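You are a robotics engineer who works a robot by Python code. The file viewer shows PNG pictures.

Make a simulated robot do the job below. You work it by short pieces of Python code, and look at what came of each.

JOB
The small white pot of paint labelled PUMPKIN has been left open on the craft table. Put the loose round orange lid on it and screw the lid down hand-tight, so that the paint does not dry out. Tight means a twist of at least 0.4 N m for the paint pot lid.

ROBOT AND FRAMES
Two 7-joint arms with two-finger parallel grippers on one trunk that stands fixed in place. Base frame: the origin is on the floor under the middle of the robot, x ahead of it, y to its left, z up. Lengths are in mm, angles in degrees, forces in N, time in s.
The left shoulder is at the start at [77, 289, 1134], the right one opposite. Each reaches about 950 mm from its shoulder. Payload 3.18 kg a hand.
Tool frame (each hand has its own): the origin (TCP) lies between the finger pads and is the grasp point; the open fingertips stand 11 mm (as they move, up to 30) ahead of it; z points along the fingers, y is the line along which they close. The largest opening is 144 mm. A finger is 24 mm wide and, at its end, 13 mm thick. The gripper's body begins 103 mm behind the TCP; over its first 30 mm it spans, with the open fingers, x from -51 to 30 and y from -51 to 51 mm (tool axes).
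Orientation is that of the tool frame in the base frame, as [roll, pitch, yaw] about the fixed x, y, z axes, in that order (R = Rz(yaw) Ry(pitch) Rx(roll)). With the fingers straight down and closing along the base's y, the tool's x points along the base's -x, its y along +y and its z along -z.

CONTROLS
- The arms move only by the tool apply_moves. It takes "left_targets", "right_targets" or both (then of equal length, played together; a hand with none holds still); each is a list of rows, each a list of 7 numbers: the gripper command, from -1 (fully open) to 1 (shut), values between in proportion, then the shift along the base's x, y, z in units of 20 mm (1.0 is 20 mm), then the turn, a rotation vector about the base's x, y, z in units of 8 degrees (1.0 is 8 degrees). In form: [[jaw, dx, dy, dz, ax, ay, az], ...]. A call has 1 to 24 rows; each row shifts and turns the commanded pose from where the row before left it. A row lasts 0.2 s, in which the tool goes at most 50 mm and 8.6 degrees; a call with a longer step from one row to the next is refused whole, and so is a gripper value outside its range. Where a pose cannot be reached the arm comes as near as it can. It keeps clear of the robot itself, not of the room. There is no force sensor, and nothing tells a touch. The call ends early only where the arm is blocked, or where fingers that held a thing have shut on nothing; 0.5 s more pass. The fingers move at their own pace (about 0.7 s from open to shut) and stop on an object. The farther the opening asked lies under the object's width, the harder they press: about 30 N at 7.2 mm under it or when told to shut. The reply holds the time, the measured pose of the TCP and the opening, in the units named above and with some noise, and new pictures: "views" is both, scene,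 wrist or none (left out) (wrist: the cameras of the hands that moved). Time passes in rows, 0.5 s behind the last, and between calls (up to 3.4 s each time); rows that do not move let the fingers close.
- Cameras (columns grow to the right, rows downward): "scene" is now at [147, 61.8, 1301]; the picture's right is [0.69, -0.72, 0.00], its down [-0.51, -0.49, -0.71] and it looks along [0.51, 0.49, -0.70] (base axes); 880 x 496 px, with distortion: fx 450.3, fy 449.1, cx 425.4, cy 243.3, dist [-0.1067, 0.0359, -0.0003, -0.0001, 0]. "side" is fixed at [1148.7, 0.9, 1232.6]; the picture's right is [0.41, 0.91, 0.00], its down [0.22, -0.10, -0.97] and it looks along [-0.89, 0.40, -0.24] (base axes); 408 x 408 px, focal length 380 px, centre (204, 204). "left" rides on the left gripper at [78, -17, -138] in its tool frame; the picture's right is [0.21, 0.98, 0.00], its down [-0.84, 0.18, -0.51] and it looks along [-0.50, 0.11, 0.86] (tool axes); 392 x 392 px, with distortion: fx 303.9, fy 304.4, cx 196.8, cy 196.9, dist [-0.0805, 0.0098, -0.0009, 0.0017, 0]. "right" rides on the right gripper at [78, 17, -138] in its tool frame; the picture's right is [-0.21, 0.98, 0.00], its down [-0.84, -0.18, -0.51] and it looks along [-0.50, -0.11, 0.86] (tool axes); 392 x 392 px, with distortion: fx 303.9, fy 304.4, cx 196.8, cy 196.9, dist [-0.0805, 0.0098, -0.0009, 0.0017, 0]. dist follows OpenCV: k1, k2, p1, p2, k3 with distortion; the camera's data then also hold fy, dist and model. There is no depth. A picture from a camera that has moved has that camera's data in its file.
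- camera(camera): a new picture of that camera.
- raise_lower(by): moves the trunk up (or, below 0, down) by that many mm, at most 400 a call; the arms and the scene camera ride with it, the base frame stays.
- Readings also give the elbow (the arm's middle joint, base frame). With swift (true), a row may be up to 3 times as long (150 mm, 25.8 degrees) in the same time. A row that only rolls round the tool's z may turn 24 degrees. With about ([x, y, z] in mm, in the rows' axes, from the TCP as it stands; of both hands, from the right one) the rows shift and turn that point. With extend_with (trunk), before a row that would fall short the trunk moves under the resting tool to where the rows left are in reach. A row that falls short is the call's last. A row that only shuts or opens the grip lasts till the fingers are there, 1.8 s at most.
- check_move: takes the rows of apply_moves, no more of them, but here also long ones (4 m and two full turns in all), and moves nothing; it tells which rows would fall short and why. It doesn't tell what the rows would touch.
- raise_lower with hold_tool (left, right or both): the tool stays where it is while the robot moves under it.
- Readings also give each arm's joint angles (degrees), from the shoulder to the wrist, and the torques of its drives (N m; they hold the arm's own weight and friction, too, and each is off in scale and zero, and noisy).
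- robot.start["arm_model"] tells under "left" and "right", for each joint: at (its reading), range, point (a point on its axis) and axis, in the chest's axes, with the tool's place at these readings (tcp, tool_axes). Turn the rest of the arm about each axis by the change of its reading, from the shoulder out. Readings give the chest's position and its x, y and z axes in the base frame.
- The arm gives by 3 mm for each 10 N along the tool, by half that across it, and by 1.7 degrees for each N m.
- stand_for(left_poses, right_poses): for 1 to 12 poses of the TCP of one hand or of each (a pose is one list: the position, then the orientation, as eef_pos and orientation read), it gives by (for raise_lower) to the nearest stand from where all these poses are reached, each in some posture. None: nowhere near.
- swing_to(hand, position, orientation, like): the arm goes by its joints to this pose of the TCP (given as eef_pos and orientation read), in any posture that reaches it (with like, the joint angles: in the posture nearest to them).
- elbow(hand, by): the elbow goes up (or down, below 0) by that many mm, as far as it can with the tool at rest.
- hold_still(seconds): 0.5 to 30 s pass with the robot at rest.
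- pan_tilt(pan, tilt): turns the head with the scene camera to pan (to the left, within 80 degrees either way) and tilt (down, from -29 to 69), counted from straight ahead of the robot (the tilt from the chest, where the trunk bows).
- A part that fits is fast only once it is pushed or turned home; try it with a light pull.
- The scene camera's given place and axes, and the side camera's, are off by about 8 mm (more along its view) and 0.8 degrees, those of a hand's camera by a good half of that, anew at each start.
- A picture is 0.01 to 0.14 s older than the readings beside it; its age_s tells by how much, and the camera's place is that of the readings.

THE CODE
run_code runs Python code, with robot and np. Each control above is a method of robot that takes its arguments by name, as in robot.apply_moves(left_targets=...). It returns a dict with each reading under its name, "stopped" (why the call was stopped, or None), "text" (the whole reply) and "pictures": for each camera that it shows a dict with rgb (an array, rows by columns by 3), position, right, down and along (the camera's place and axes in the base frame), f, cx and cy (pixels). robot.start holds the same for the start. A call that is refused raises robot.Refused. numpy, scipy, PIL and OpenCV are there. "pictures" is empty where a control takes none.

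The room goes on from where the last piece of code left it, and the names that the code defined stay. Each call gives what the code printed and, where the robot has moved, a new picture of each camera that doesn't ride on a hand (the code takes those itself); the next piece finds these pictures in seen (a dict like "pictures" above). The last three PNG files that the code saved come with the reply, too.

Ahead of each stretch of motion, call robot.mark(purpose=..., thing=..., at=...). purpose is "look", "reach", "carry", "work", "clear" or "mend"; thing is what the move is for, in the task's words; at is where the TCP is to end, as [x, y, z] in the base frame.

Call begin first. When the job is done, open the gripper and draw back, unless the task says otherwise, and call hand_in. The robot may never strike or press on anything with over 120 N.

Request:
begin()

```text
The code runs in /workdir/runs/start0.
clock: 0.0
left_eef_pos: [352.9, 423.2, 1091.9]
left_orientation: [180.0, 0.1, -179.9]
left_finger_gap: 143.7
left_joint angles: [22.2, 131.8, 1.7, 126.7, 162.9, -96.4, 57.2]
left_joint torques: [7.11, 12.42, 7.66, -6.98, -0.12, -0.03, 0.02]
left_elbow: [44.7, 561.4, 1377.5]
right_eef_pos: [419.2, 4.2, 1103.6]
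right_orientation: [-180.0, -0.1, -179.8]
right_finger_gap: 143.5
right_joint angles: [125.9, 11.4, -85.3, 99.5, -99.7, 116.7, -128.5]
right_joint torques: [14.62, 2.56, 8.54, -4.68, -0.02, -0.11, 0.04]
right_elbow: [396.5, -329.1, 1310.7]
trunk travel left (down, up): [-216.0, 153.0]
chest position: [57.5, 0.8, 1135.8]
chest axes: [[0.9915, 0.0004, -0.1304], [-0.0004, 1.0, 0.0], [0.1304, 0.0001, 0.9915]]
head pan, tilt: [43.9, 44.7]
at 0 s; pictures: scene, side
```

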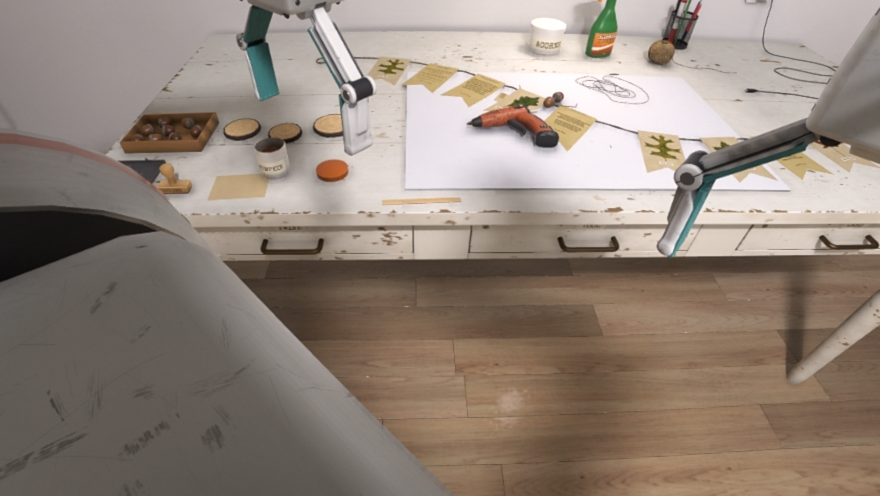

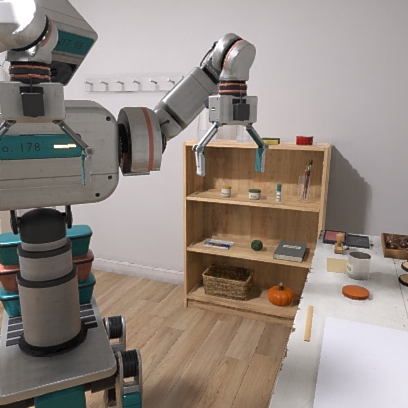

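```python
from PIL import Image
import cv2
print(robot.start.keys())
print(robot.start['arm_model'])
P={}
for c in ['scene','side','left','right']:
    r=robot.camera(camera=c)
    p=r['pictures'][c]; P[c]=p
    print(c,{k:v for k,v in p.items() if k!='rgb'})
def crop(p,box,s,name):
    im=Image.fromarray(p['rgb']).crop(box); im=im.resize((im.width*s,im.height*s),Image.BICUBIC); im.save(name)
crop(P['scene'],(200,100,380,220),6,'a.png')
crop(P['side'],(300,220,408,330),8,'b.png')
crop(P['left'],(0,0,392,392),2,'c.png')
```

```text
dict_keys(['stopped', 'text', 'clock', 'left_eef_pos', 'left_orientation', 'left_finger_gap', 'left_joint angles', 'left_joint torques', 'left_elbow', 'right_eef_pos', 'right_orientation', 'right_finger_gap', 'right_joint angles', 'right_joint torques', 'right_elbow', 'trunk travel left (down, up)', 'chest position', 'chest axes', 'head pan, tilt', 'pictures', 'arm_model'])
{'left': {'at': [22.16, 131.81, 1.71, 126.72, 162.86, -96.41, 57.22], 'range': [[-66.0, 170.0], [-23.0, 147.0], [-147.0, 147.0], [2.0, 144.0], [-164.0, 164.0], [-164.0, 164.0], [-172.0, 172.0]], 'point': [[20.0, 215.6, 0.0], [20.0, 288.6, 0.0], [-7.4, 370.0, 67.4], [-42.8, 559.3, 237.2], [63.3, 527.9, 254.7], [265.6, 422.5, 243.1], [272.9, 422.5, 188.6]], 'axis': [[0.0, -1.0, 0.0], [0.9262, 0.0, 0.3771], [0.2514, -0.7454, -0.6174], [0.3087, 0.6664, -0.6787], [-0.8856, 0.4616, 0.0504], [-0.7869, -0.4699, 0.3999], [-0.1317, -0.0002, 0.9913]], 'slides': [False, False, False, False, False, False, False], 'tcp': [298.7, 422.5, -5.7], 'tool_axes': [[-0.9913, -0.0013, -0.1317], [-0.0013, 1.0, 0.0001], [0.1317, 0.0002, -0.9913]]}, 'right': {'at': [125.95, 11.38, -85.27, 99.48, -99.68, 116.71, -128.51], 'range': [[-66.0, 170.0], [-23.0, 147.0], [-147.0, 147.0], [2.0, 144.0], [-164.0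, 164.0], [-164.0, 164.0], [-172.0, 172.0]], 'point': [[20.0, -215.6, 0.0], [20.0, -288.6, 0.0], [106.7, -310.1, 62.8], [312.4, -329.8, 215.2], [335.1, -223.8, 243.0], [330.2, 3.8, 262.4], [337.3, 3.8, 207.9]], 'axis': [[0.0, -1.0, 0.0], [0.587, 0.0, -0.8096], [0.7936, -0.1973, 0.5755], [-0.5982, -0.0809, 0.7972], [-0.0215, 0.9962, 0.085], [-0.6074, 0.5388, -0.5837], [0.1296, 0.0002, -0.9916]], 'slides': [False, False, False, False, False, False, False], 'tcp': [362.7, 3.8, 13.5], 'tool_axes': [[-0.9916, -0.0006, -0.1296], [-0.0007, 1.0, 0.0001], [0.1296, 0.0002, -0.9916]]}}
scene {'position': array([ 147. ,   61.8, 1301. ]), 'right': array([ 0.6937, -0.7202,  0.    ]), 'down': array([-0.5062, -0.4876, -0.7113]), 'along': array([ 0.5123,  0.4935, -0.7029]), 'f': 450.3, 'cx': 425.4, 'cy': 243.3, 'fy': 449.1, 'dist': array([-1.067e-01,  3.590e-02, -3.000e-04, -1.000e-04,  0.000e+00]), 'model': 'radial', 'age_s': 0.044}
side {'position': array([1.1487e+03, 9.0000e-01, 1.2326e+03]), 'right': array([0.4086, 0.9127, 0.    ]), 'down': array([ 0.2217, -0.0993, -0.97  ]), 'along': array([-0.8854,  0.3964, -0.2429]), 'f': 379.6, 'cx': 204.0, 'cy': 204.0, 'age_s': 0.048}
left {'position': array([ 275.4,  406.4, 1232.5]), 'right': array([-2.090e-01,  9.779e-01,  3.000e-04]), 'down': array([0.8417, 0.1796, 0.5091]), 'along': array([ 0.4978,  0.1066, -0.8607]), 'f': 303.9, 'cx': 196.8, 'cy': 196.9, 'fy': 304.4, 'dist': array([-0.0805,  0.0098, -0.0009,  0.0017,  0.    ]), 'model': 'radial', 'age_s': 0.033}
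right {'position': array([ 341.1,   20.9, 1242.5]), 'right': array([ 0.2076,  0.9782, -0.0014]), 'down': array([ 0.8431, -0.1781,  0.5075]), 'along': array([ 0.4961, -0.1065, -0.8617]), 'f': 303.9, 'cx': 196.8, 'cy': 196.9, 'fy': 304.4, 'dist': array([-0.0805,  0.0098, -0.0009,  0.0017,  0.    ]), 'model': 'radial', 'age_s': 0.035}
at 0 s; pictures: a.png, b.png, c.png
```

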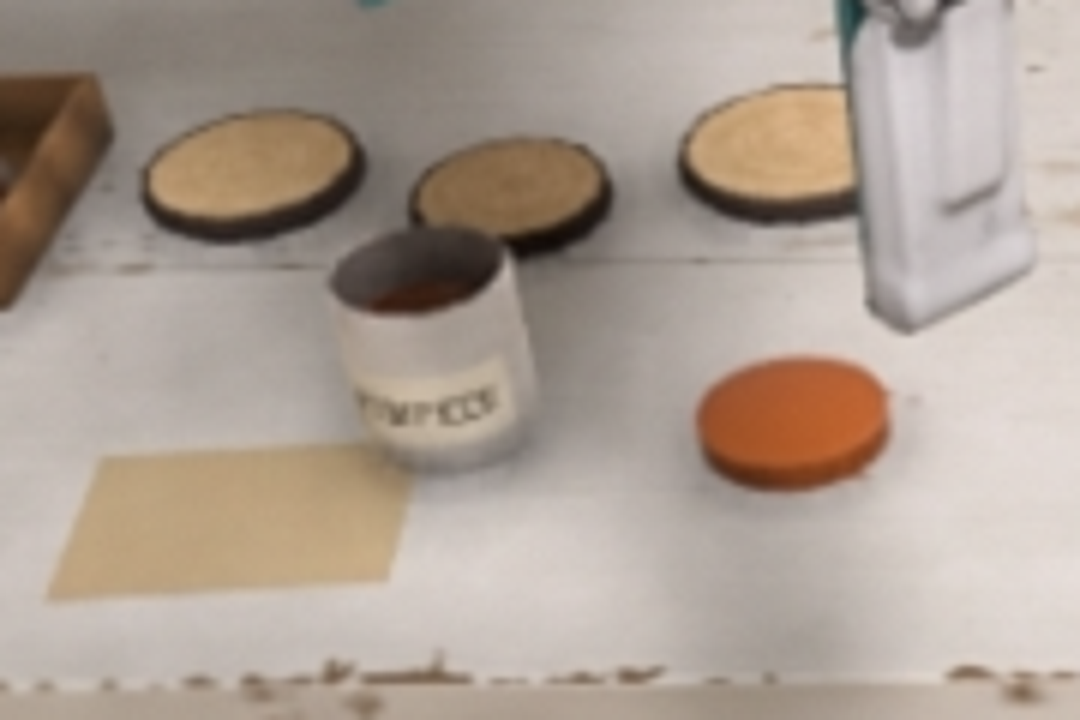

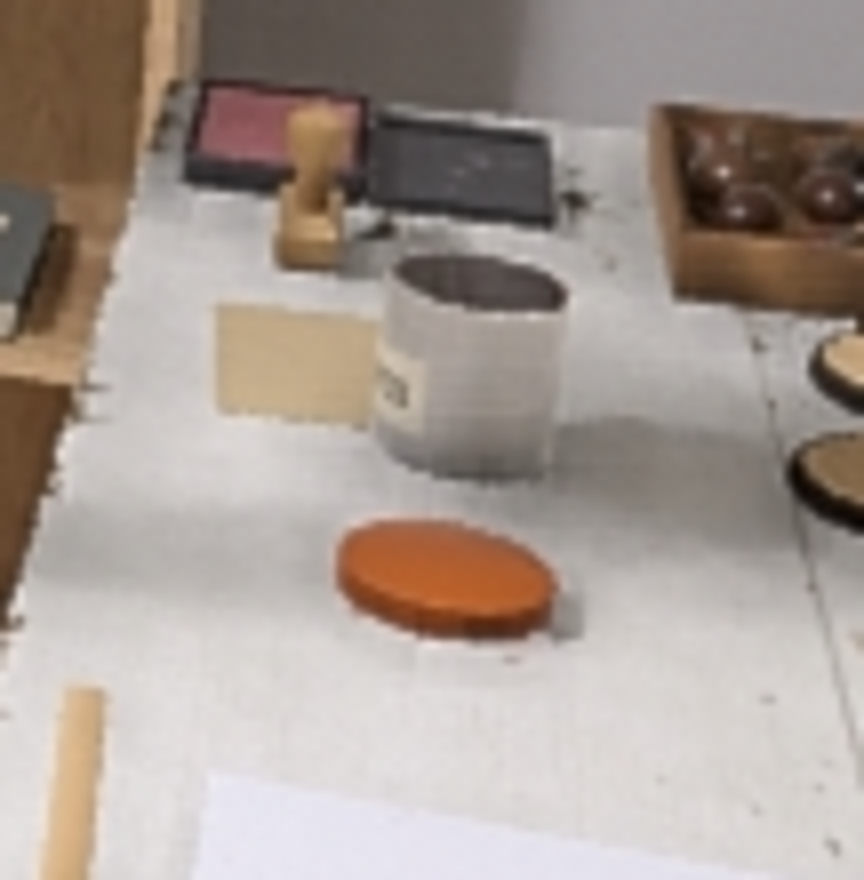

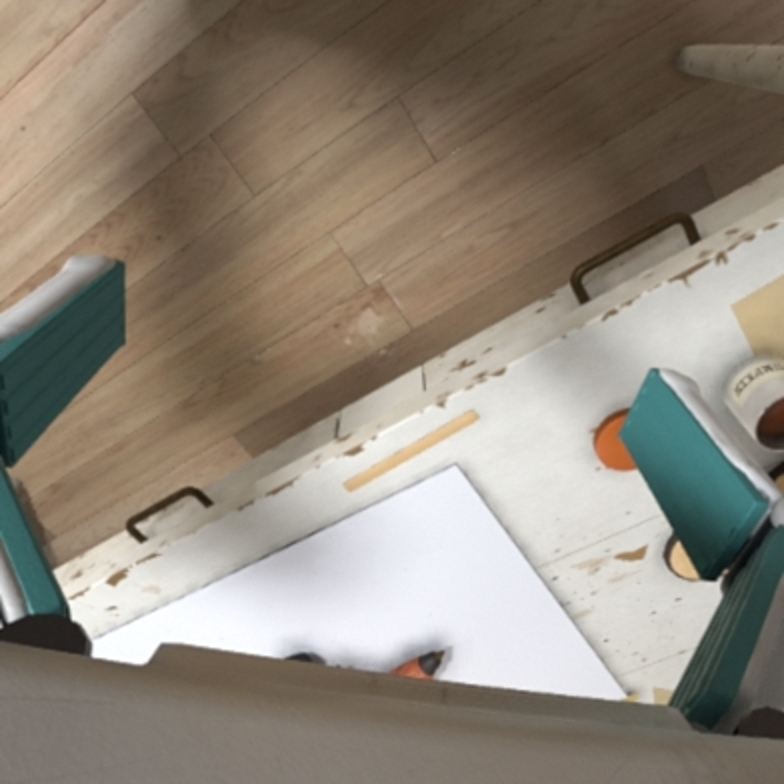

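```python
from scipy.spatial.transform import Rotation as Rot
from scipy.optimize import least_squares
np.set_printoptions(precision=2,suppress=True)
def KD(p):
    return np.array([[p['f'],0,p['cx']],[0,p.get('fy',p['f']),p['cy']],[0,0,1]]),np.array(p.get('dist',np.zeros(5)),float)
def RC(p): return np.array([p['right'],p['down'],p['along']])
def ray(p,u,v):
    K,D=KD(p); x=cv2.undistortPoints(np.array([[[u,v]]],float),K,D)[0,0]
    d=RC(p).T@np.array([x[0],x[1],1]); return np.array(p['position'],float),d/np.linalg.norm(d)
def proj(p,X):
    K,D=KD(p); Xc=(np.atleast_2d(X)-p['position'])@RC(p).T
    return cv2.projectPoints(Xc.astype(float),np.zeros(3),np.zeros(3),K,D)[0][:,0]
def tri(obs):
    A=np.zeros((3,3));b=np.zeros(3);rs=[ray(*o) for o in obs]
    for o,d in rs:
        M=np.eye(3)-np.outer(d,d);A+=M;b+=M@o
    X=np.linalg.solve(A,b)
    return X,[float(np.linalg.norm(np.cross(X-o,d))) for o,d in rs]
def onz(p,u,v,z):
    o,d=ray(p,u,v); return o+d*(z-o[2])/d[2]
S=lambda x,y:(P['scene'],200+x/6-.5,100+y/6-.5)
D_=lambda x,y:(P['side'],300+x/8-.5,220+y/8-.5)
L_=lambda x,y:(P['left'],x/2-.5,y/2-.5)
print('lid top',tri([S(793,412),D_(447,568)]))
print('pot top',tri([S(420,270),D_(478,283)]))
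print('paper corner',tri([(P['scene'],404.5,189),D_(210,772),L_(457,463)]))
print('paper corner',tri([(P['scene'],404.5,189),D_(210,772)]))
print('stick',tri([(P['scene'],383,202.5),D_(86,688),L_(477,414)]))
print('card corner',tri([S(388,579),D_(216,412),L_(731,306)]))
print('card corner',tri([S(388,579),D_(216,412)]))
print('card corner2',tri([S(47,600),D_(217,305)]))
crop(P['right'],(0,0,392,392),2,'c.png')
crop(P['scene'],(80,0,520,260),3,'a.png')
```

```text
lid top (array([530.98, 679.01, 805.99]), [0.14260831254331857, 0.1426083125433241])
pot top (array([457.68, 759.79, 858.16]), [0.26849647620309436, 0.268496476202915])
paper corner (array([585.79, 534.51, 800.51]), [2.16047423660932, 4.3217917411243985, 6.0331895458280425])
paper corner (array([586.84, 538.41, 800.57]), [0.8040472267855007, 0.8040472267853468])
stick (array([533.74, 536.73, 798.64]), [1.4949367020489648, 3.6139489598041856, 4.95980033265919])
card corner (array([397.03, 706.2 , 797.19]), [3.03431410842705, 2.4250614688729524, 5.153121057092809])
card corner (array([398.79, 708.14, 798.33]), [0.5513768271744339, 0.5513768271745056])
card corner2 (array([320.8 , 777.76, 797.51]), [0.6565057772130576, 0.6565057772132684])
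at 0 s; pictures: c.png, a.png
```

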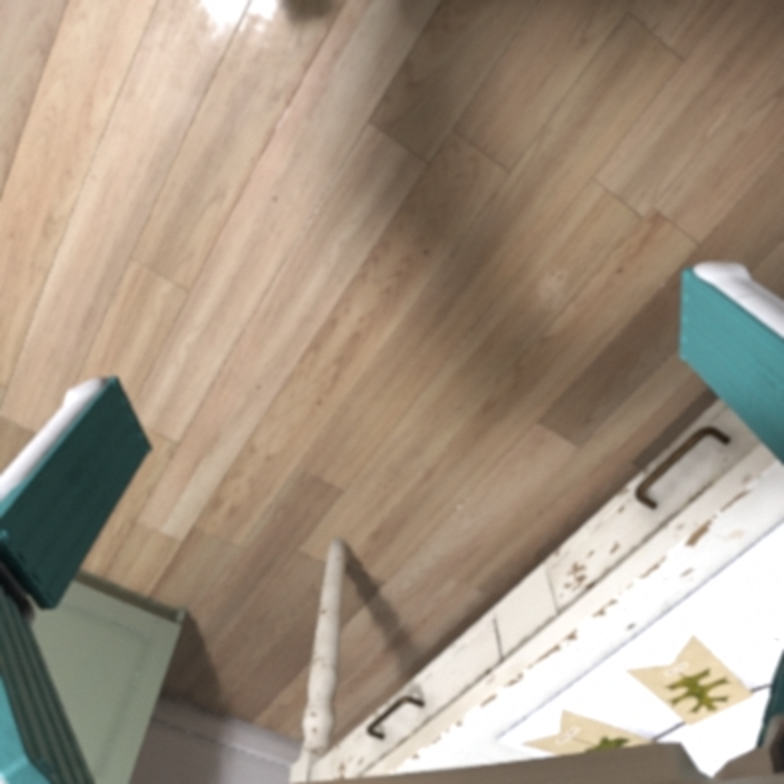

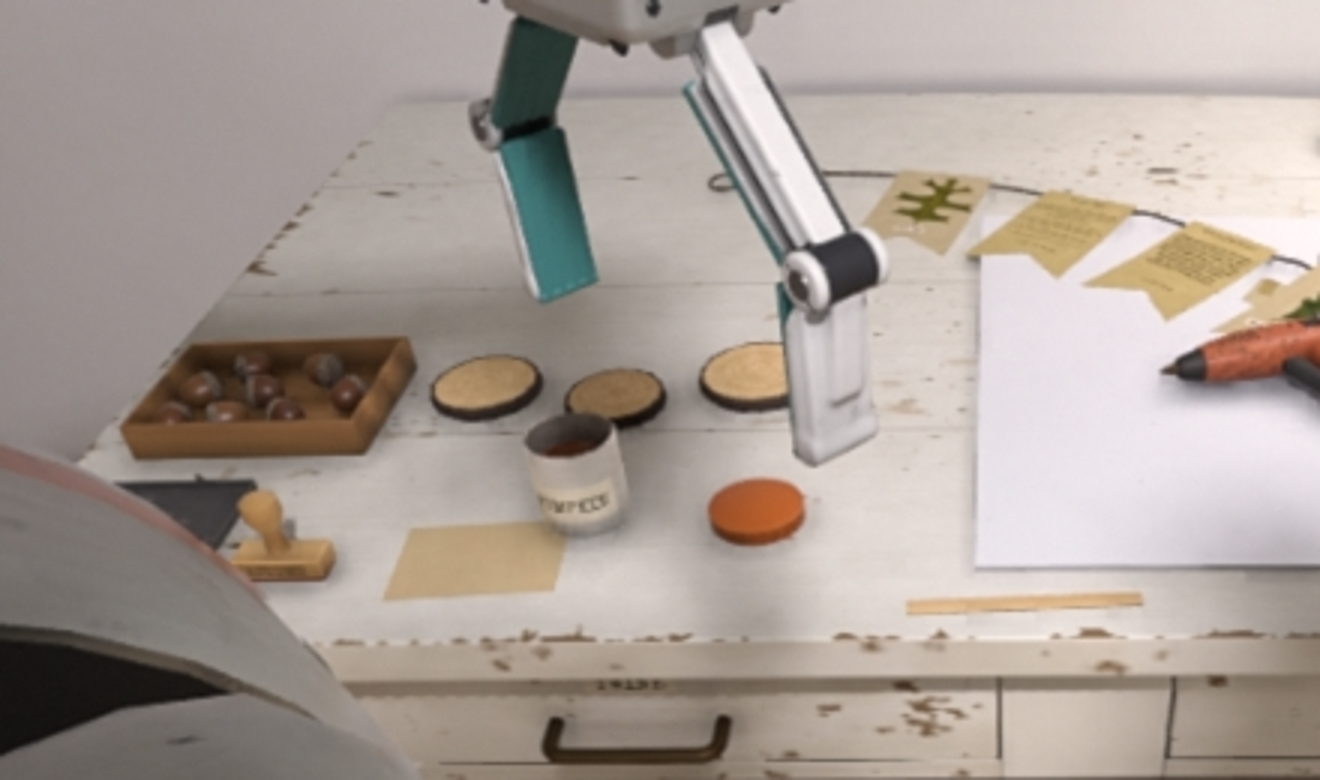

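```python
def topdown(p,z,x0,x1,y0,y1,s,name):
    xs=np.arange(x1,x0,-1/s); ys=np.arange(y1,y0,-1/s)
    X,Y=np.meshgrid(xs,ys,indexing='ij')
    uv=proj(p,np.stack([X.ravel(),Y.ravel(),np.full(X.size,z)],1)).reshape(*X.shape,2).astype(np.float32)
    im=cv2.remap(p['rgb'],uv[...,0],uv[...,1],cv2.INTER_CUBIC).copy()
    for x in range(int(np.ceil(x0/100))*100,x1,100):
        r=int((x1-x)*s); cv2.line(im,(0,r),(im.shape[1],r),(0,0,255),1); cv2.putText(im,'x%d'%x,(2,r-2),0,.4,(0,0,255))
    for y in range(int(np.ceil(y0/100))*100,y1,100):
        c=int((y1-y)*s); cv2.line(im,(c,0),(c,im.shape[0]),(0,0,255),1); cv2.putText(im,'y%d'%y,(c+2,12),0,.4,(0,0,255))
    Image.fromarray(im).save(name)
topdown(P['scene'],798,200,1100,0,1050,1,'a.png')
for u,v in [(200,214),(300,213),(450,212),(600,211.5),(750,211)]:
    print(onz(P['scene'],u,v,798))
def Rside(yaw,tilt):
    # tool z horizontal at yaw, tilted down by tilt; tool x up
    y=np.radians(yaw);t=np.radians(tilt)
    z=np.array([np.cos(y)*np.cos(t),np.sin(y)*np.cos(t),-np.sin(t)])
    x=np.array([np.cos(y)*np.sin(t),np.sin(y)*np.sin(t),np.cos(t)])
    return Rot.from_matrix(np.stack([x,np.cross(z,x),z],1))
def Rdown(yaw): return Rot.from_euler('z',yaw,degrees=True)*Rot.from_euler('xyz',[180,0,180],degrees=True)
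def pose(p,R): return [float(v) for v in p]+[float(v) for v in R.as_euler('xyz',degrees=True)]
for p,yaw in [((458,760,825),70),((600,480,825),55),((650,430,825),51),((700,380,825),47),((680,460,825),50)]:
    for t in [0,10,20]:
        try:
            r=robot.stand_for(right_poses=[pose(p,Rside(yaw,t))]); print(p,t,r['text'])
        except Exception as e: print(p,t,e)
```

```text
[292.61 749.69 798.  ]
[417.43 622.01 798.  ]
[597.83 437.64 798.  ]
[781.51 250.65 798.  ]
[981.45  49.24 798.  ]
solution.py:74: UserWarning: Gimbal lock detected. Setting third angle to zero since it is not possible to uniquely determine all angles.
(458, 760, 825) 0 by: None
(458, 760, 825) 10 by: None
(458, 760, 825) 20 by: None
(600, 480, 825) 0 by: None
(600, 480, 825) 10 by: None
(600, 480, 825) 20 by: None
(650, 430, 825) 0 by: None
(650, 430, 825) 10 by: None
(650, 430, 825) 20 by: None
(700, 380, 825) 0 by: None
(700, 380, 825) 10 by: None
(700, 380, 825) 20 by: None
(680, 460, 825) 0 by: None
(680, 460, 825) 10 by: None
(680, 460, 825) 20 by: None
at 0 s; pictures: scene, side, a.png
```

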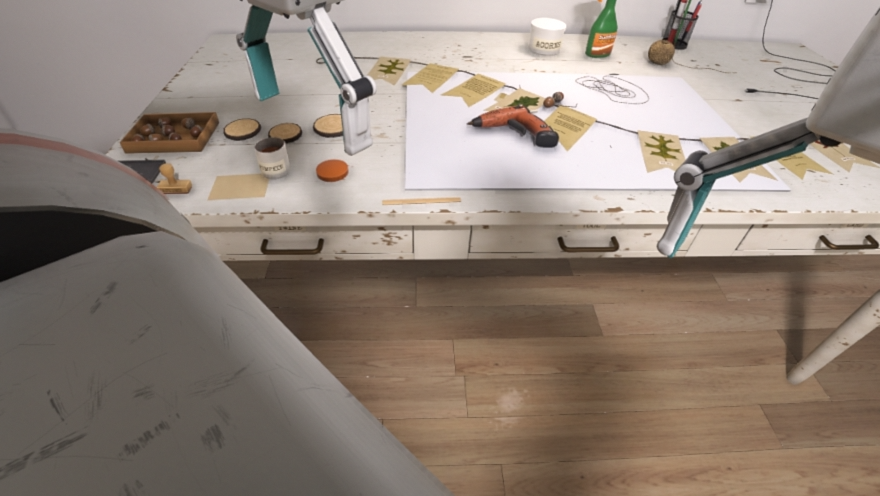

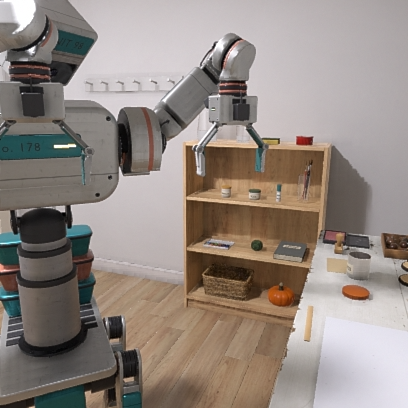

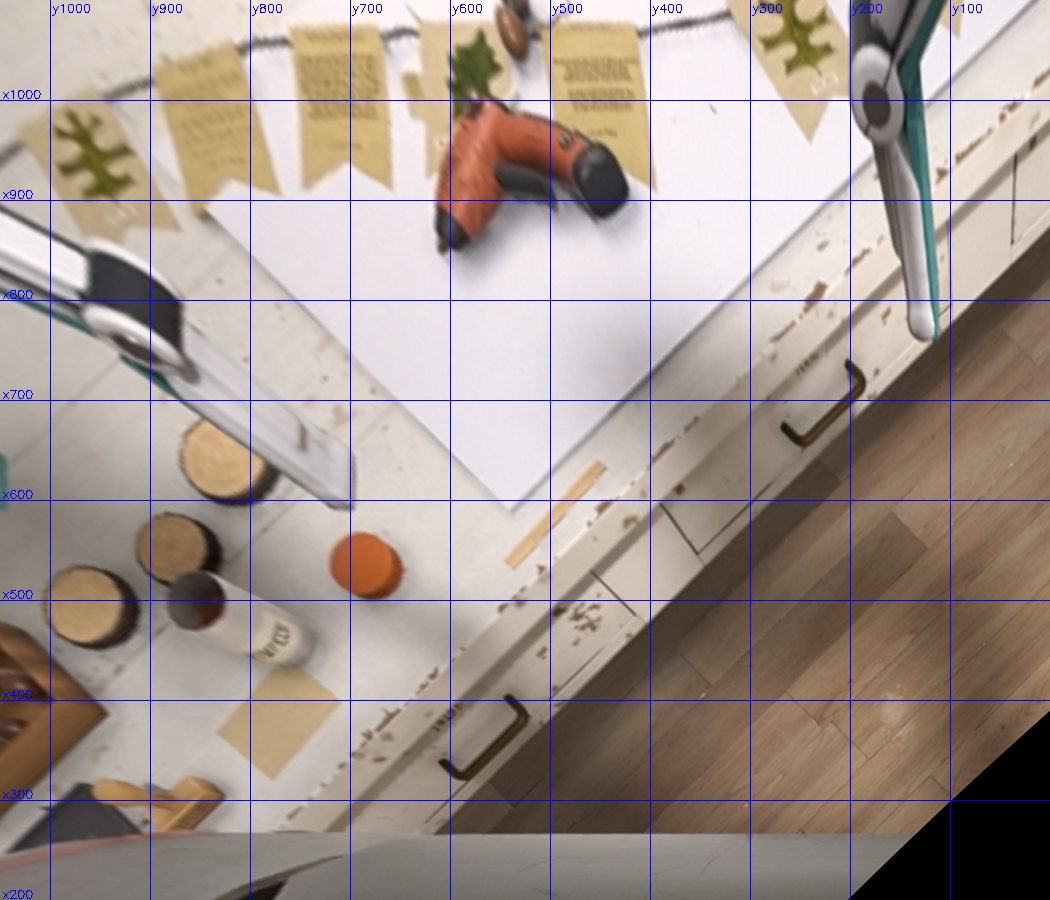

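```python
import warnings; warnings.filterwarnings('ignore')
AM=robot.start['arm_model']
def fk(side,q,r):
    m=AM[side]; R=np.eye(3); t=np.zeros(3); pts=[];axs=[]
    for i in range(7):
        a=np.array(m['axis'][i]);a/=np.linalg.norm(a);p=np.array(m['point'][i])
        pts.append(R@p+t);axs.append(R@a)
        Ri=Rot.from_rotvec(a*np.radians(q[i]-m['at'][i])).as_matrix()
        t=t+R@(p-Ri@p);R=R@Ri
    C=np.array(r['chest axes']).T;c=np.array(r['chest position'])
    return C@(R@np.array(m['tcp'])+t)+c, C@R@np.array(m['tool_axes']).T, np.array(pts)@C.T+c, np.array(axs)@C.T
r0=robot.start
print(fk('left',r0['left_joint angles'],r0))
p0=np.array(r0['left_eef_pos'])
for yaw in [0,60,120,150]:
    d=(np.array([531,679,900])-p0)/20
    rows=[[0,*d,0,0,yaw/8],[0,0,0,-70/20,0,0,0],[0,0,0,5,0,0,0],[0,-73/20,81/20,0,0,0,0],[0,0,0,-2.5,0,0,0],[0,0,0,0,0,0,-160/8],[0,0,0,0,0,0,-160/8]]
    r=robot.check_move(left_targets=rows); print(yaw,r['text'])
```

```text
(array([ 352.8 ,  423.3 , 1091.41]), array([[-1., -0.,  0.],
       [-0.,  1., -0.],
       [-0., -0., -1.]]), array([[  77.24,  216.41, 1133.19],
       [  77.21,  289.41, 1133.19],
       [  58.76,  370.82, 1203.57],
       [  45.61,  560.15, 1376.49],
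       [ 153.11,  528.83, 1380.1 ],
       [ 352.29,  423.56, 1342.41],
       [ 352.45,  423.51, 1287.42]]), array([[ 0.  , -1.  ,  0.  ],
       [ 0.97,  0.  ,  0.25],
       [ 0.17, -0.75, -0.64],
       [ 0.22,  0.67, -0.71],
       [-0.87,  0.46,  0.16],
       [-0.73, -0.47,  0.5 ],
       [-0.  ,  0.  ,  1.  ]]))
0 left hand would fall short: row 7 (row 7: joint 1, 7 at its end (1 is at the shoulder); short by 2.0 mm and 127.0 degrees; another posture of the arm reaches the last pose; with extend_with the robot looks for a place from which the rows are in reach)
60 left hand would fall short: row 7 (row 7: joint 1, 7 at its end (1 is at the shoulder); short by 2.0 mm and 67.0 degrees; another posture of the arm reaches the last pose; with extend_with the robot looks for a place from which the rows are in reach)
120 left hand would fall short: row 7 (row 7: joint 1, 7 at its end (1 is at the shoulder); short by 1.0 mm and 7.0 degrees; another posture of the arm reaches the last pose; with extend_with the robot looks for a place from which the rows are in reach)
150 every row is in reach
at 0 s; pictures: scene, side
```

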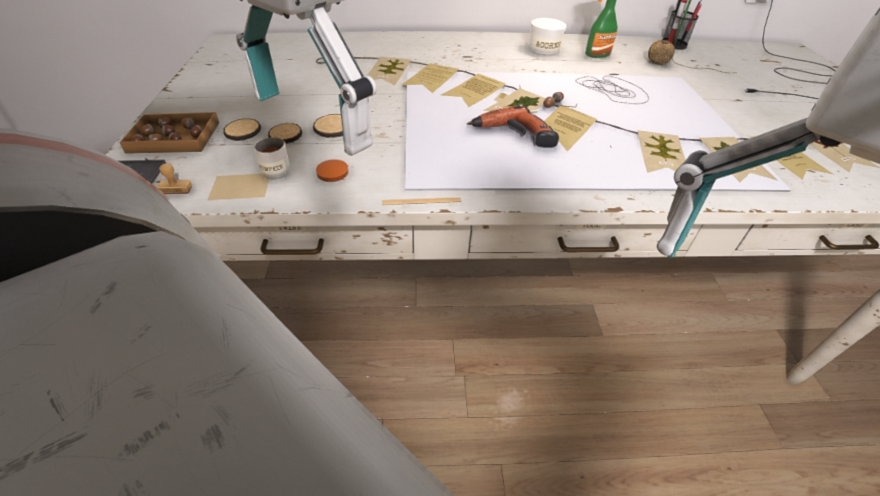

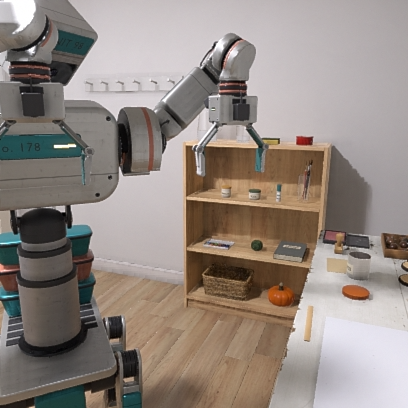

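```python
LOG=[];W=[]
def Rof(r,side='left'): return Rot.from_euler('xyz',r[side+'_orientation'],degrees=True)
def jaw(gap): return 1-2*gap/144
def prof(n,ramp=3):
    w=np.ones(n)
    for i in range(min(ramp,n//2)):
        w[i]=w[-1-i]=(i+1)/(ramp+1)
    return w/w.sum()
def show(r,side='left'):
    print('t',r['clock'],'stop',r['stopped'],'pos',r[side+'_eef_pos'],'ori',r[side+'_orientation'],'gap',r[side+'_finger_gap'],'\n  q',r[side+'_joint angles'],'tau',r[side+'_joint torques'],'chest',r['chest position'])
def snap(cam='left',n=6,side='left'):
    rs=[robot.camera(camera=cam) for _ in range(n)]
    p=dict(rs[-1]['pictures'][cam])
    p['rgb']=np.mean([x['pictures'][cam]['rgb'] for x in rs],0).round().astype(np.uint8)
    for k in ['position','right','down','along']: p[k]=np.mean([x['pictures'][cam][k] for x in rs],0)
    p['rs']=rs
    return p
t=robot.camera(camera='left'); print(t['text'])
W.append((P['left'],r0))
tgt=np.array([531,679,925.])
robot.mark(purpose='reach',thing='orange lid',at=[531,679,828])
w=prof(19); d=tgt-p0; cs=np.cumsum(w)
rows=[[-1+(jaw(92)+1)*c,*(d*x/20),0,0,135*x/8] for x,c in zip(w,cs)]
print(robot.check_move(left_targets=rows)['text'])
r=robot.apply_moves(left_targets=rows,views='wrist');show(r);LOG.append(r)
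W.append((r['pictures']['left'],r))
crop(r['pictures']['left'],(0,0,392,392),3,'c.png')
```

```text
taken
every row is in reach
t 4.5 stop None pos [531.0, 678.3, 925.5] ori [179.8, 0.3, -45.2] gap 91.3 
  q [-28.4, 126.2, 2.1, 72.9, 155.1, -79.1, 143.8] tau [21.98, 16.01, 7.34, -6.22, -0.2, 0.05, -0.02] chest [57.6, 0.8, 1135.6]
at 5 s; pictures: scene, side, c.png
```

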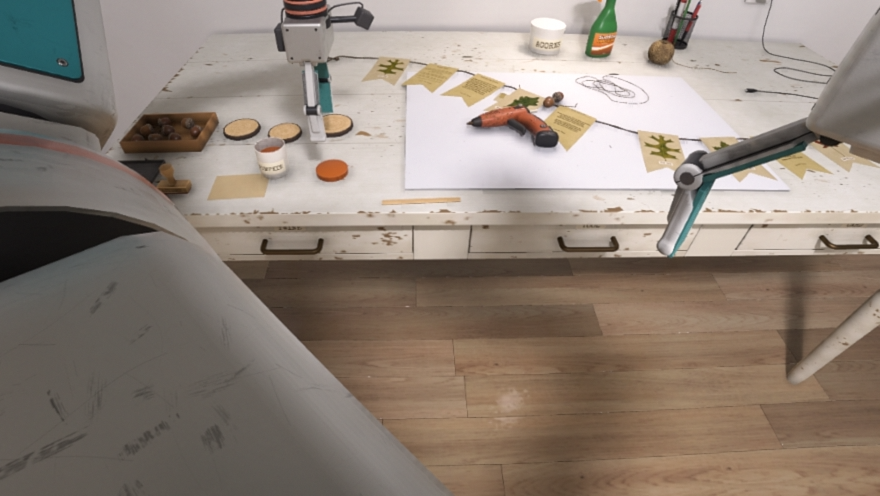

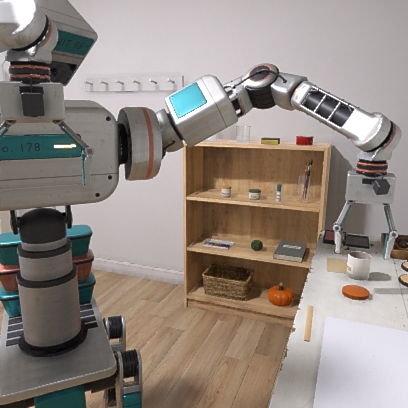

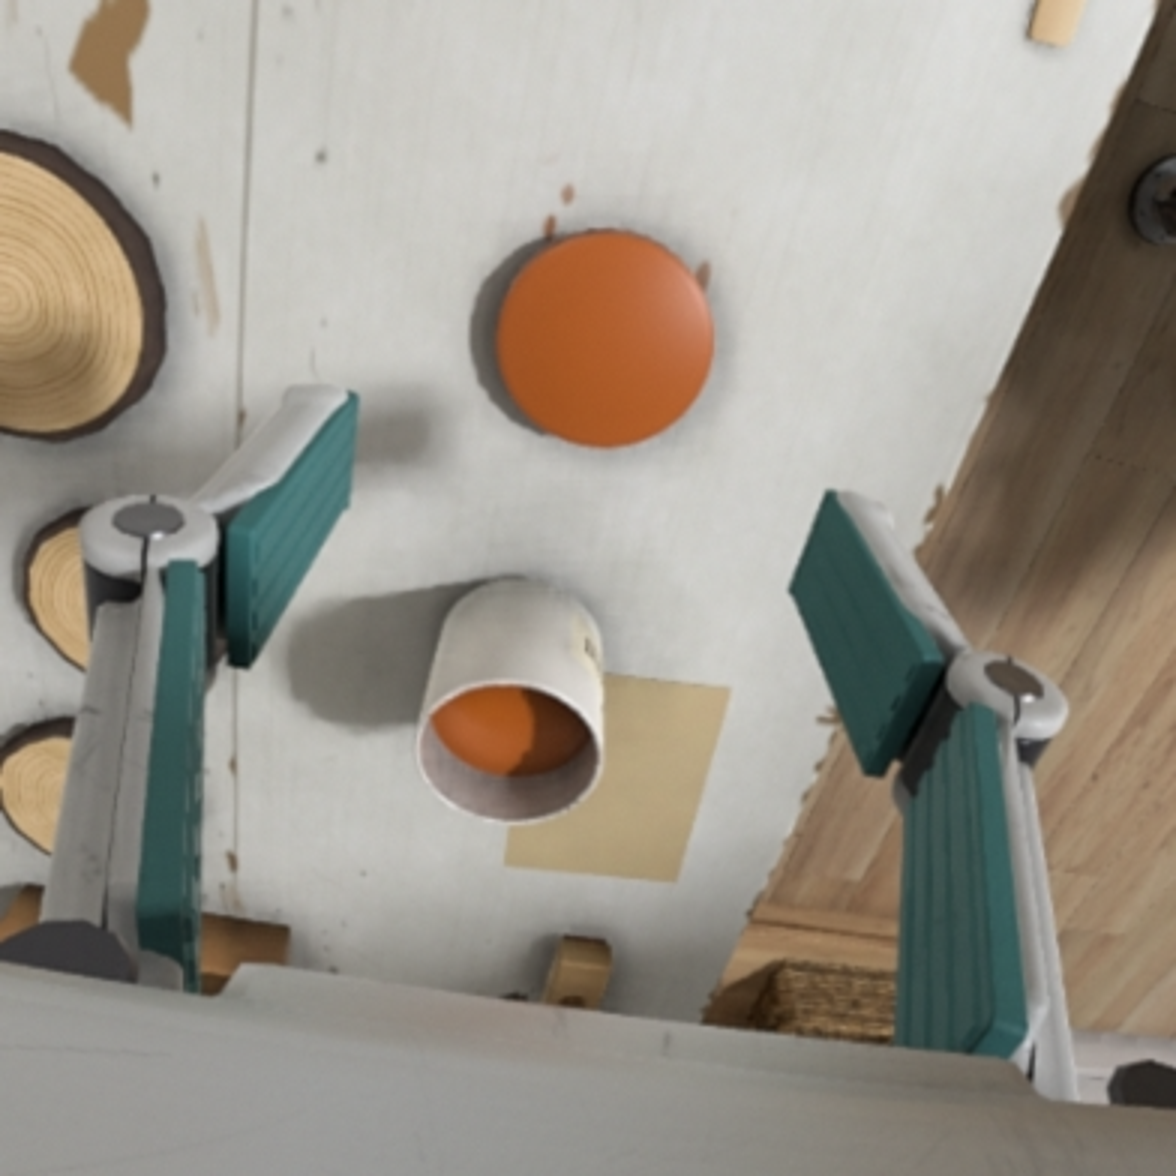

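```python
Q={c:snap(c,5) for c in ['left','scene','side']}
print(Q['left']['rs'][0].keys())
for c in Q: print(c,[x['pictures'][c]['position'] for x in Q[c]['rs']],Q[c]['along'])
crop(Q['scene'],(200,90,380,220),6,'a.png')
crop(Q['side'],(300,220,408,350),8,'b.png')
crop(P['left'],(0,0,392,392),3,'c.png')
```

```text
dict_keys(['stopped', 'text', 'taken', 'pictures'])
left [array([ 599.7,  635.2, 1064.5]), array([ 599.7,  635.2, 1064.5]), array([ 599.7,  635.2, 1064.5]), array([ 599.7,  635.2, 1064.5]), array([ 599.7,  635.2, 1064.5])] [-0.43  0.28 -0.86]
scene [array([ 147.2,   61.7, 1300.8]), array([ 147.2,   61.7, 1300.8]), array([ 147.2,   61.7, 1300.8]), array([ 147.2,   61.7, 1300.8]), array([ 147.2,   61.7, 1300.8])] [ 0.51  0.49 -0.7 ]
side [array([1148.7,    0.9, 1232.6]), array([1148.7,    0.9, 1232.6]), array([1148.7,    0.9, 1232.6]), array([1148.7,    0.9, 1232.6]), array([1148.7,    0.9, 1232.6])] [-0.89  0.4  -0.24]
at 5 s; pictures: a.png, b.png, c.png
```

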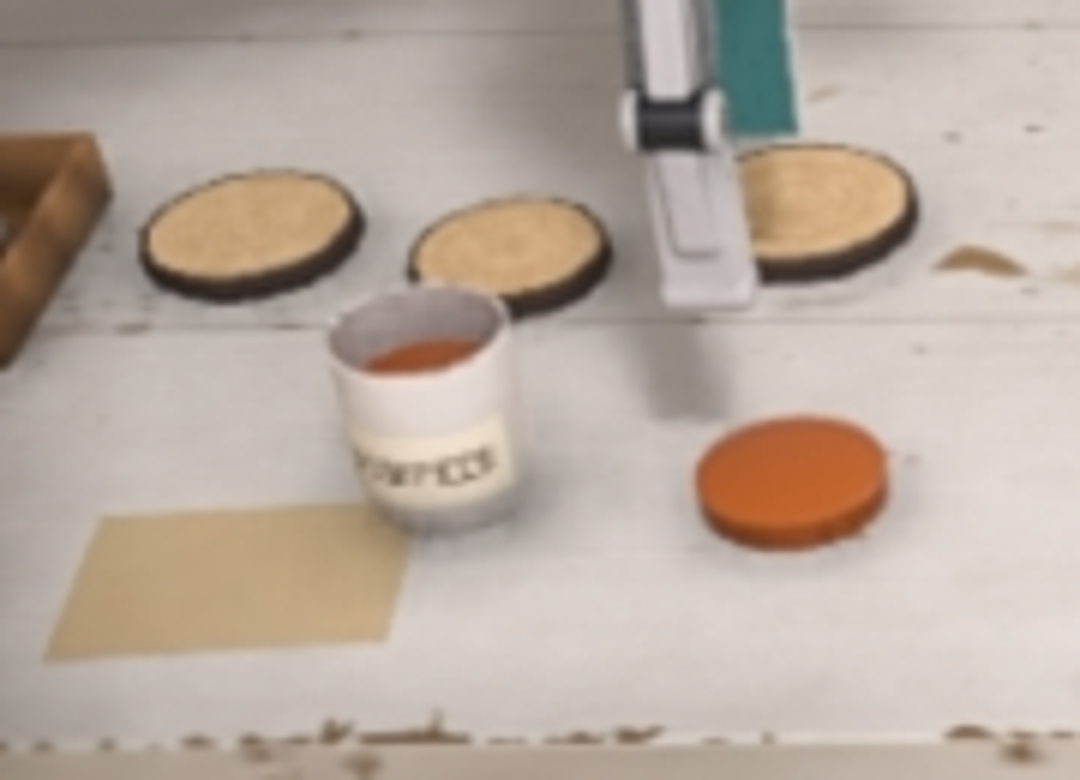

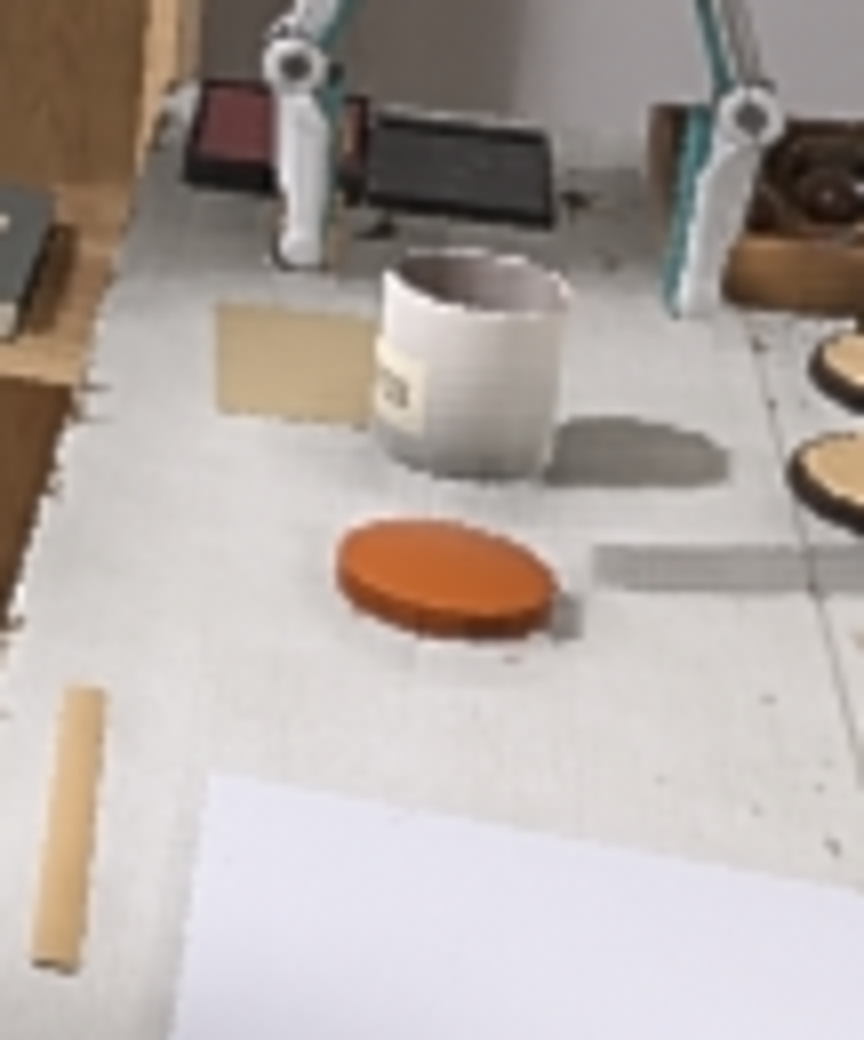

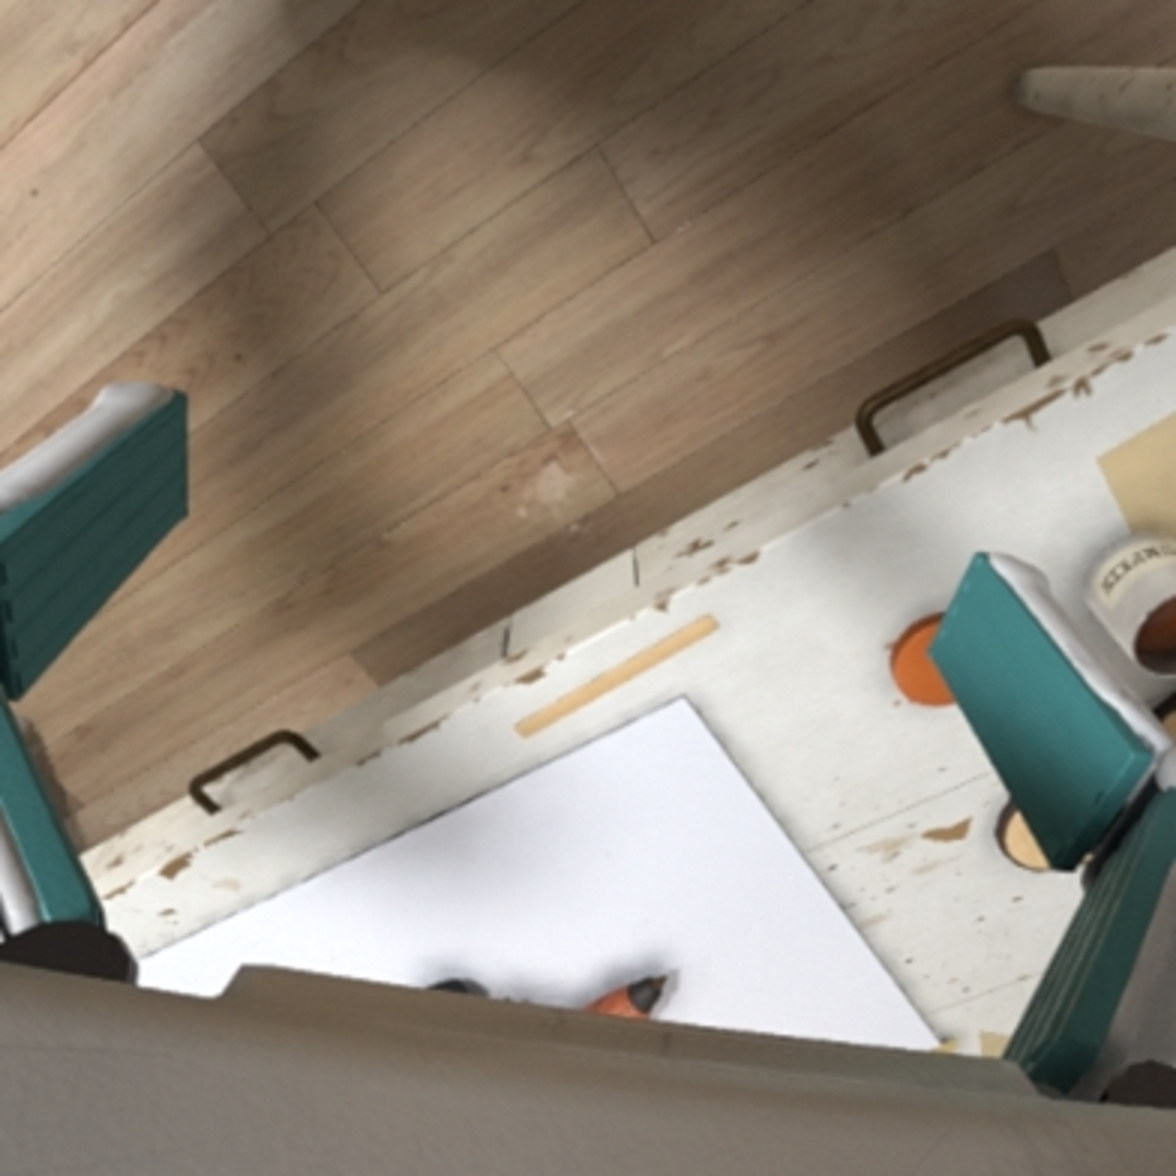

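```python
from scipy.ndimage import map_coordinates, gaussian_filter
def px(x,y,s,o=(0,0)): return np.array([o[0]+x/s-.5,o[1]+y/s-.5])
V={'w0':dict(p=P['left'],r=r0,k='w'),'w1':dict(p=Q['left'],r=LOG[0],k='w'),'sc':dict(p=Q['scene'],k='sc',r=LOG[0]),'sd':dict(p=Q['side'],k='sd',r=LOG[0])}
w3=lambda x,y:px(x,y,3); sc=lambda x,y:px(x,y,6,(200,90)); sd=lambda x,y:px(x,y,8,(300,220))
F={'A':{'w0':w3(1097,461),'w1':w3(731,687),'sc':sc(386,640),'sd':sd(218,411)},
 'B':{'w1':w3(677,882),'sc':sc(45,661),'sd':sd(217,304)},
 'C':{'w1':w3(503,864),'sc':sc(101,517)},
 'stick':{'w0':w3(715,621),'w1':w3(1050,43),'sd':sd(86,688)},
 's1':{'w1':w3(568,194),'w0':w3(897,704),'sc':sc(912,459),'sd':sd(513,658)},
 's2':{'w1':w3(321,156),'w0':w3(945,765),'sc':sc(921,349),'sd':sd(768,699)},
 'chip':{'w1':w3(131,127),'w0':w3(971,817),'sc':sc(935,268)},
 'paper':{'w0':w3(685,695),'sd':sd(210,772),'sc':np.array([404.5,188.5])}}
FZ={'stick':2,'paper':2}
TIP={'w0':[(1,-1,w3(187,392)),(-1,-1,w3(187,515)),(1,1,w3(979,552)),(-1,1,w3(929,651))],
     'w1':[(1,-1,w3(358,392)),(-1,-1,w3(351,503)),(1,1,w3(828,491)),(-1,1,w3(790,590))],
     'sc':[(1,-1,sc(798,133))],'sd':[(1,-1,sd(668,320))]}
def circ(c,rad,z,n=72):
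    a=np.linspace(0,2*np.pi,n,endpoint=False); return np.stack([c[0]+rad*np.cos(a),c[1]+rad*np.sin(a),np.full(n,z)],1)
def orange_contour(p,seed,n=60):
    im=p['rgb'].astype(float); g=im[...,0]-im[...,2]
    out=[]
    for a in np.linspace(0,2*np.pi,n,endpoint=False):
        t=np.arange(0,90,.1); xs=seed[0]+t*np.cos(a); ys=seed[1]+t*np.sin(a)
        v=map_coordinates(g,[ys,xs],order=1); i=np.argmax(v<45)
        hi=v[max(i-22,0)];lo=v[min(i+18,len(v)-1)]; j=np.argmax((v<(hi+lo)/2)&(np.arange(len(v))>i-22))
        out.append([xs[j],ys[j]])
    return np.array(out)
LIDC={'w1':orange_contour(Q['left'],w3(605,338)),'sc':orange_contour(Q['scene'],sc(793,482)),'sd':orange_contour(Q['side'],sd(447,578))}
def ridge(p,pts,rng=2.5):
    g=p['rgb'].astype(float).mean(2); c=pts.mean(0); out=[]
    for q in pts:
        n=(q-c)/np.linalg.norm(q-c); t=np.arange(-rng,rng,.05)
        v=map_coordinates(g,[q[1]+t*n[1],q[0]+t*n[0]],order=3); out.append(q+n*t[np.argmax(np.gradient(v))])
    return np.array(out)
def ell(pts,n=48):
    (cx,cy),(a,b),th=cv2.fitEllipse(np.array(pts,np.float32)); t=np.linspace(0,2*np.pi,n,endpoint=False); th=np.radians(th)
    return np.stack([cx+a/2*np.cos(t)*np.cos(th)-b/2*np.sin(t)*np.sin(th),cy+a/2*np.cos(t)*np.sin(th)+b/2*np.sin(t)*np.cos(th)],1)
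POTC={'w1':ridge(Q['left'],ell([w3(*q) for q in [(420,748),(440,705),(505,685),(570,705),(599,755),(575,800),(512,820),(447,798)]])),
 'sc':ridge(Q['scene'],ell([sc(*q) for q in [(330,342),(365,302),(435,285),(490,295),(506,320),(470,358),(400,375),(350,366)]]),1.5),
 'sd':ridge(Q['side'],ell([sd(*q) for q in [(392,270),(420,255),(470,253),(530,266),(566,295),(545,310),(490,310),(430,297)]]),1.2)}
def cam(v,x):
    p=dict(V[v]['p']); o=x[V[v]['k']]; R=RC(p)
    p['position']=p['position']+R.T@o[:3]; R2=Rot.from_rotvec(np.radians(o[3:])).as_matrix()@R
    p['right'],p['down'],p['along']=R2; return p
def hull_d(uv,pts):
    h=cv2.convexHull(uv.astype(np.float32),returnPoints=False)[:,0]; H=uv[h]
    e=np.roll(H,-1,0)-H; n=np.stack([e[:,1],-e[:,0]],1); n/=np.linalg.norm(n,axis=1)[:,None]+1e-12
    if ((H-H.mean(0))*n).sum()<0:n=-n
    return (pts@n.T-(H*n).sum(1)).max(1)
X={'w':np.zeros(6),'sc':np.zeros(6),'sd':np.zeros(6),'zt':np.array([798.]),'lid':np.array([531,679,31,10.]),'pot':np.array([458,760,27,60.]),'hw':np.array([12.]),'tz1':np.array([24.]),'dg':np.array([0.])}
for f in F:
    v=list(F[f])[0]; X['f'+f]=onz(V[v]['p'],*F[f][v],798)
TZ={'w0':None,'w1':'tz1','sc':'tz1','sd':'tz1'}
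def resid(x,rep=False):
    R={}
    R['pri']=np.r_[x['w'][:3]/3,x['w'][3:]/.3,x['sc'][:3]/6,x['sc'][3:]/.5,x['sd'][:3]/6,x['sd'][3:]/.5,(x['hw']-12)/1,x['dg']/1]
    C={v:cam(v,x) for v in V}
    for f in F:
        R[f]=np.concatenate([(proj(C[v],x['f'+f])[0]-uv)/.5 for v,uv in F[f].items()]+[(x['f'+f][2]-x['zt']-FZ.get(f,0))/(1.5 if f in FZ else .3)])
    for v in TIP:
        r=V[v]['r'];tz=11 if TZ[v] is None else x[TZ[v]][0]
        R['tip'+v]=np.concatenate([(proj(C[v],np.array(r['left_eef_pos'])+Rof(r).apply([a*x['hw'][0],b*(r['left_finger_gap']+x['dg'][0])/2,tz]))[0]-uv)/.8 for a,b,uv in TIP[v]])
    l=x['lid'];zt=x['zt'][0];pt=x['pot']
    for v in LIDC: R['lid'+v]=hull_d(proj(C[v],np.r_[circ(l,l[2],zt),circ(l,l[2],zt+l[3])]),LIDC[v])/1.0
    for v in POTC: R['pot'+v]=hull_d(proj(C[v],circ(pt,pt[2],zt+pt[3])),POTC[v])/1.0
    if rep: print({k:round(float(np.sqrt(np.mean(v**2))),2) for k,v in R.items()})
    return np.concatenate(list(R.values()))
def solve(X,fn=None):
    fn=fn or resid
    ks=list(X);ix=np.cumsum([0]+[len(X[k]) for k in ks])
    un=lambda a:{k:a[ix[i]:ix[i+1]] for i,k in enumerate(ks)}
    s=least_squares(lambda a:fn(un(a)),np.concatenate([X[k] for k in ks]),loss='soft_l1',x_scale='jac',max_nfev=60)
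    sg=un(np.sqrt(np.diag(np.linalg.pinv(s.jac.T@s.jac)))); x=un(s.x); fn(x,True)
    for k in ks:
        if k[0]!='f': print(k,x[k],'+-',sg[k])
    return x
X=solve(X)
def overlay(v,x,box,s,name,extra=()):
    p=cam(v,x); im=np.array(Image.fromarray(p['rgb']).crop(box).resize(((box[2]-box[0])*s,(box[3]-box[1])*s),Image.BICUBIC))
    l=x['lid'];zt=x['zt'][0];pt=x['pot']
    for c in [circ(l,l[2],zt),circ(l,l[2],zt+l[3]),circ(pt,pt[2],zt+pt[3]),circ(pt,pt[2]+1.5,zt)]+list(extra):
        for q in (proj(p,c)+.5-box[:2])*s: cv2.circle(im,(int(q[0]),int(q[1])),1,(0,0,255),-1)
    Image.fromarray(im).save(name)
overlay('w1',X,(110,60,280,290),5,'c.png');overlay('sc',X,(240,120,360,200),8,'a.png');overlay('sd',X,(330,240,390,310),12,'b.png')
```

```text
{'pri': 0.73, 'A': 0.37, 'B': 0.29, 'C': 0.44, 'stick': 0.5, 's1': 0.39, 's2': 1.37, 'chip': 0.46, 'paper': 0.25, 'tipw0': 0.66, 'tipw1': 0.91, 'tipsc': 0.57, 'tipsd': 0.5, 'lidw1': 0.42, 'lidsc': 0.32, 'lidsd': 0.42, 'potw1': 0.16, 'potsc': 0.43, 'potsd': 0.39}
w [ 1.23  0.42  5.13  0.6  -0.1   0.2 ] +- [0.48 0.49 1.19 0.14 0.1  0.15]
sc [ 1.31  3.02 -1.91 -0.07 -0.24  0.15] +- [4.34 3.98 3.65 0.25 0.28 0.18]
sd [-2.    5.64 -0.71 -0.12  0.19  0.27] +- [4.25 4.89 4.43 0.26 0.22 0.34]
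zt [798.] +- [1.33]
lid [531.13 672.61  30.4    8.6 ] +- [0.39 0.36 0.2  0.58]
pot [457.45 754.01  26.26  59.37] +- [0.64 0.59 0.18 0.57]
hw [11.73] +- [0.23]
tz1 [28.86] +- [0.77]
dg [0.79] +- [0.88]
at 5 s; pictures: c.png, a.png, b.png
```

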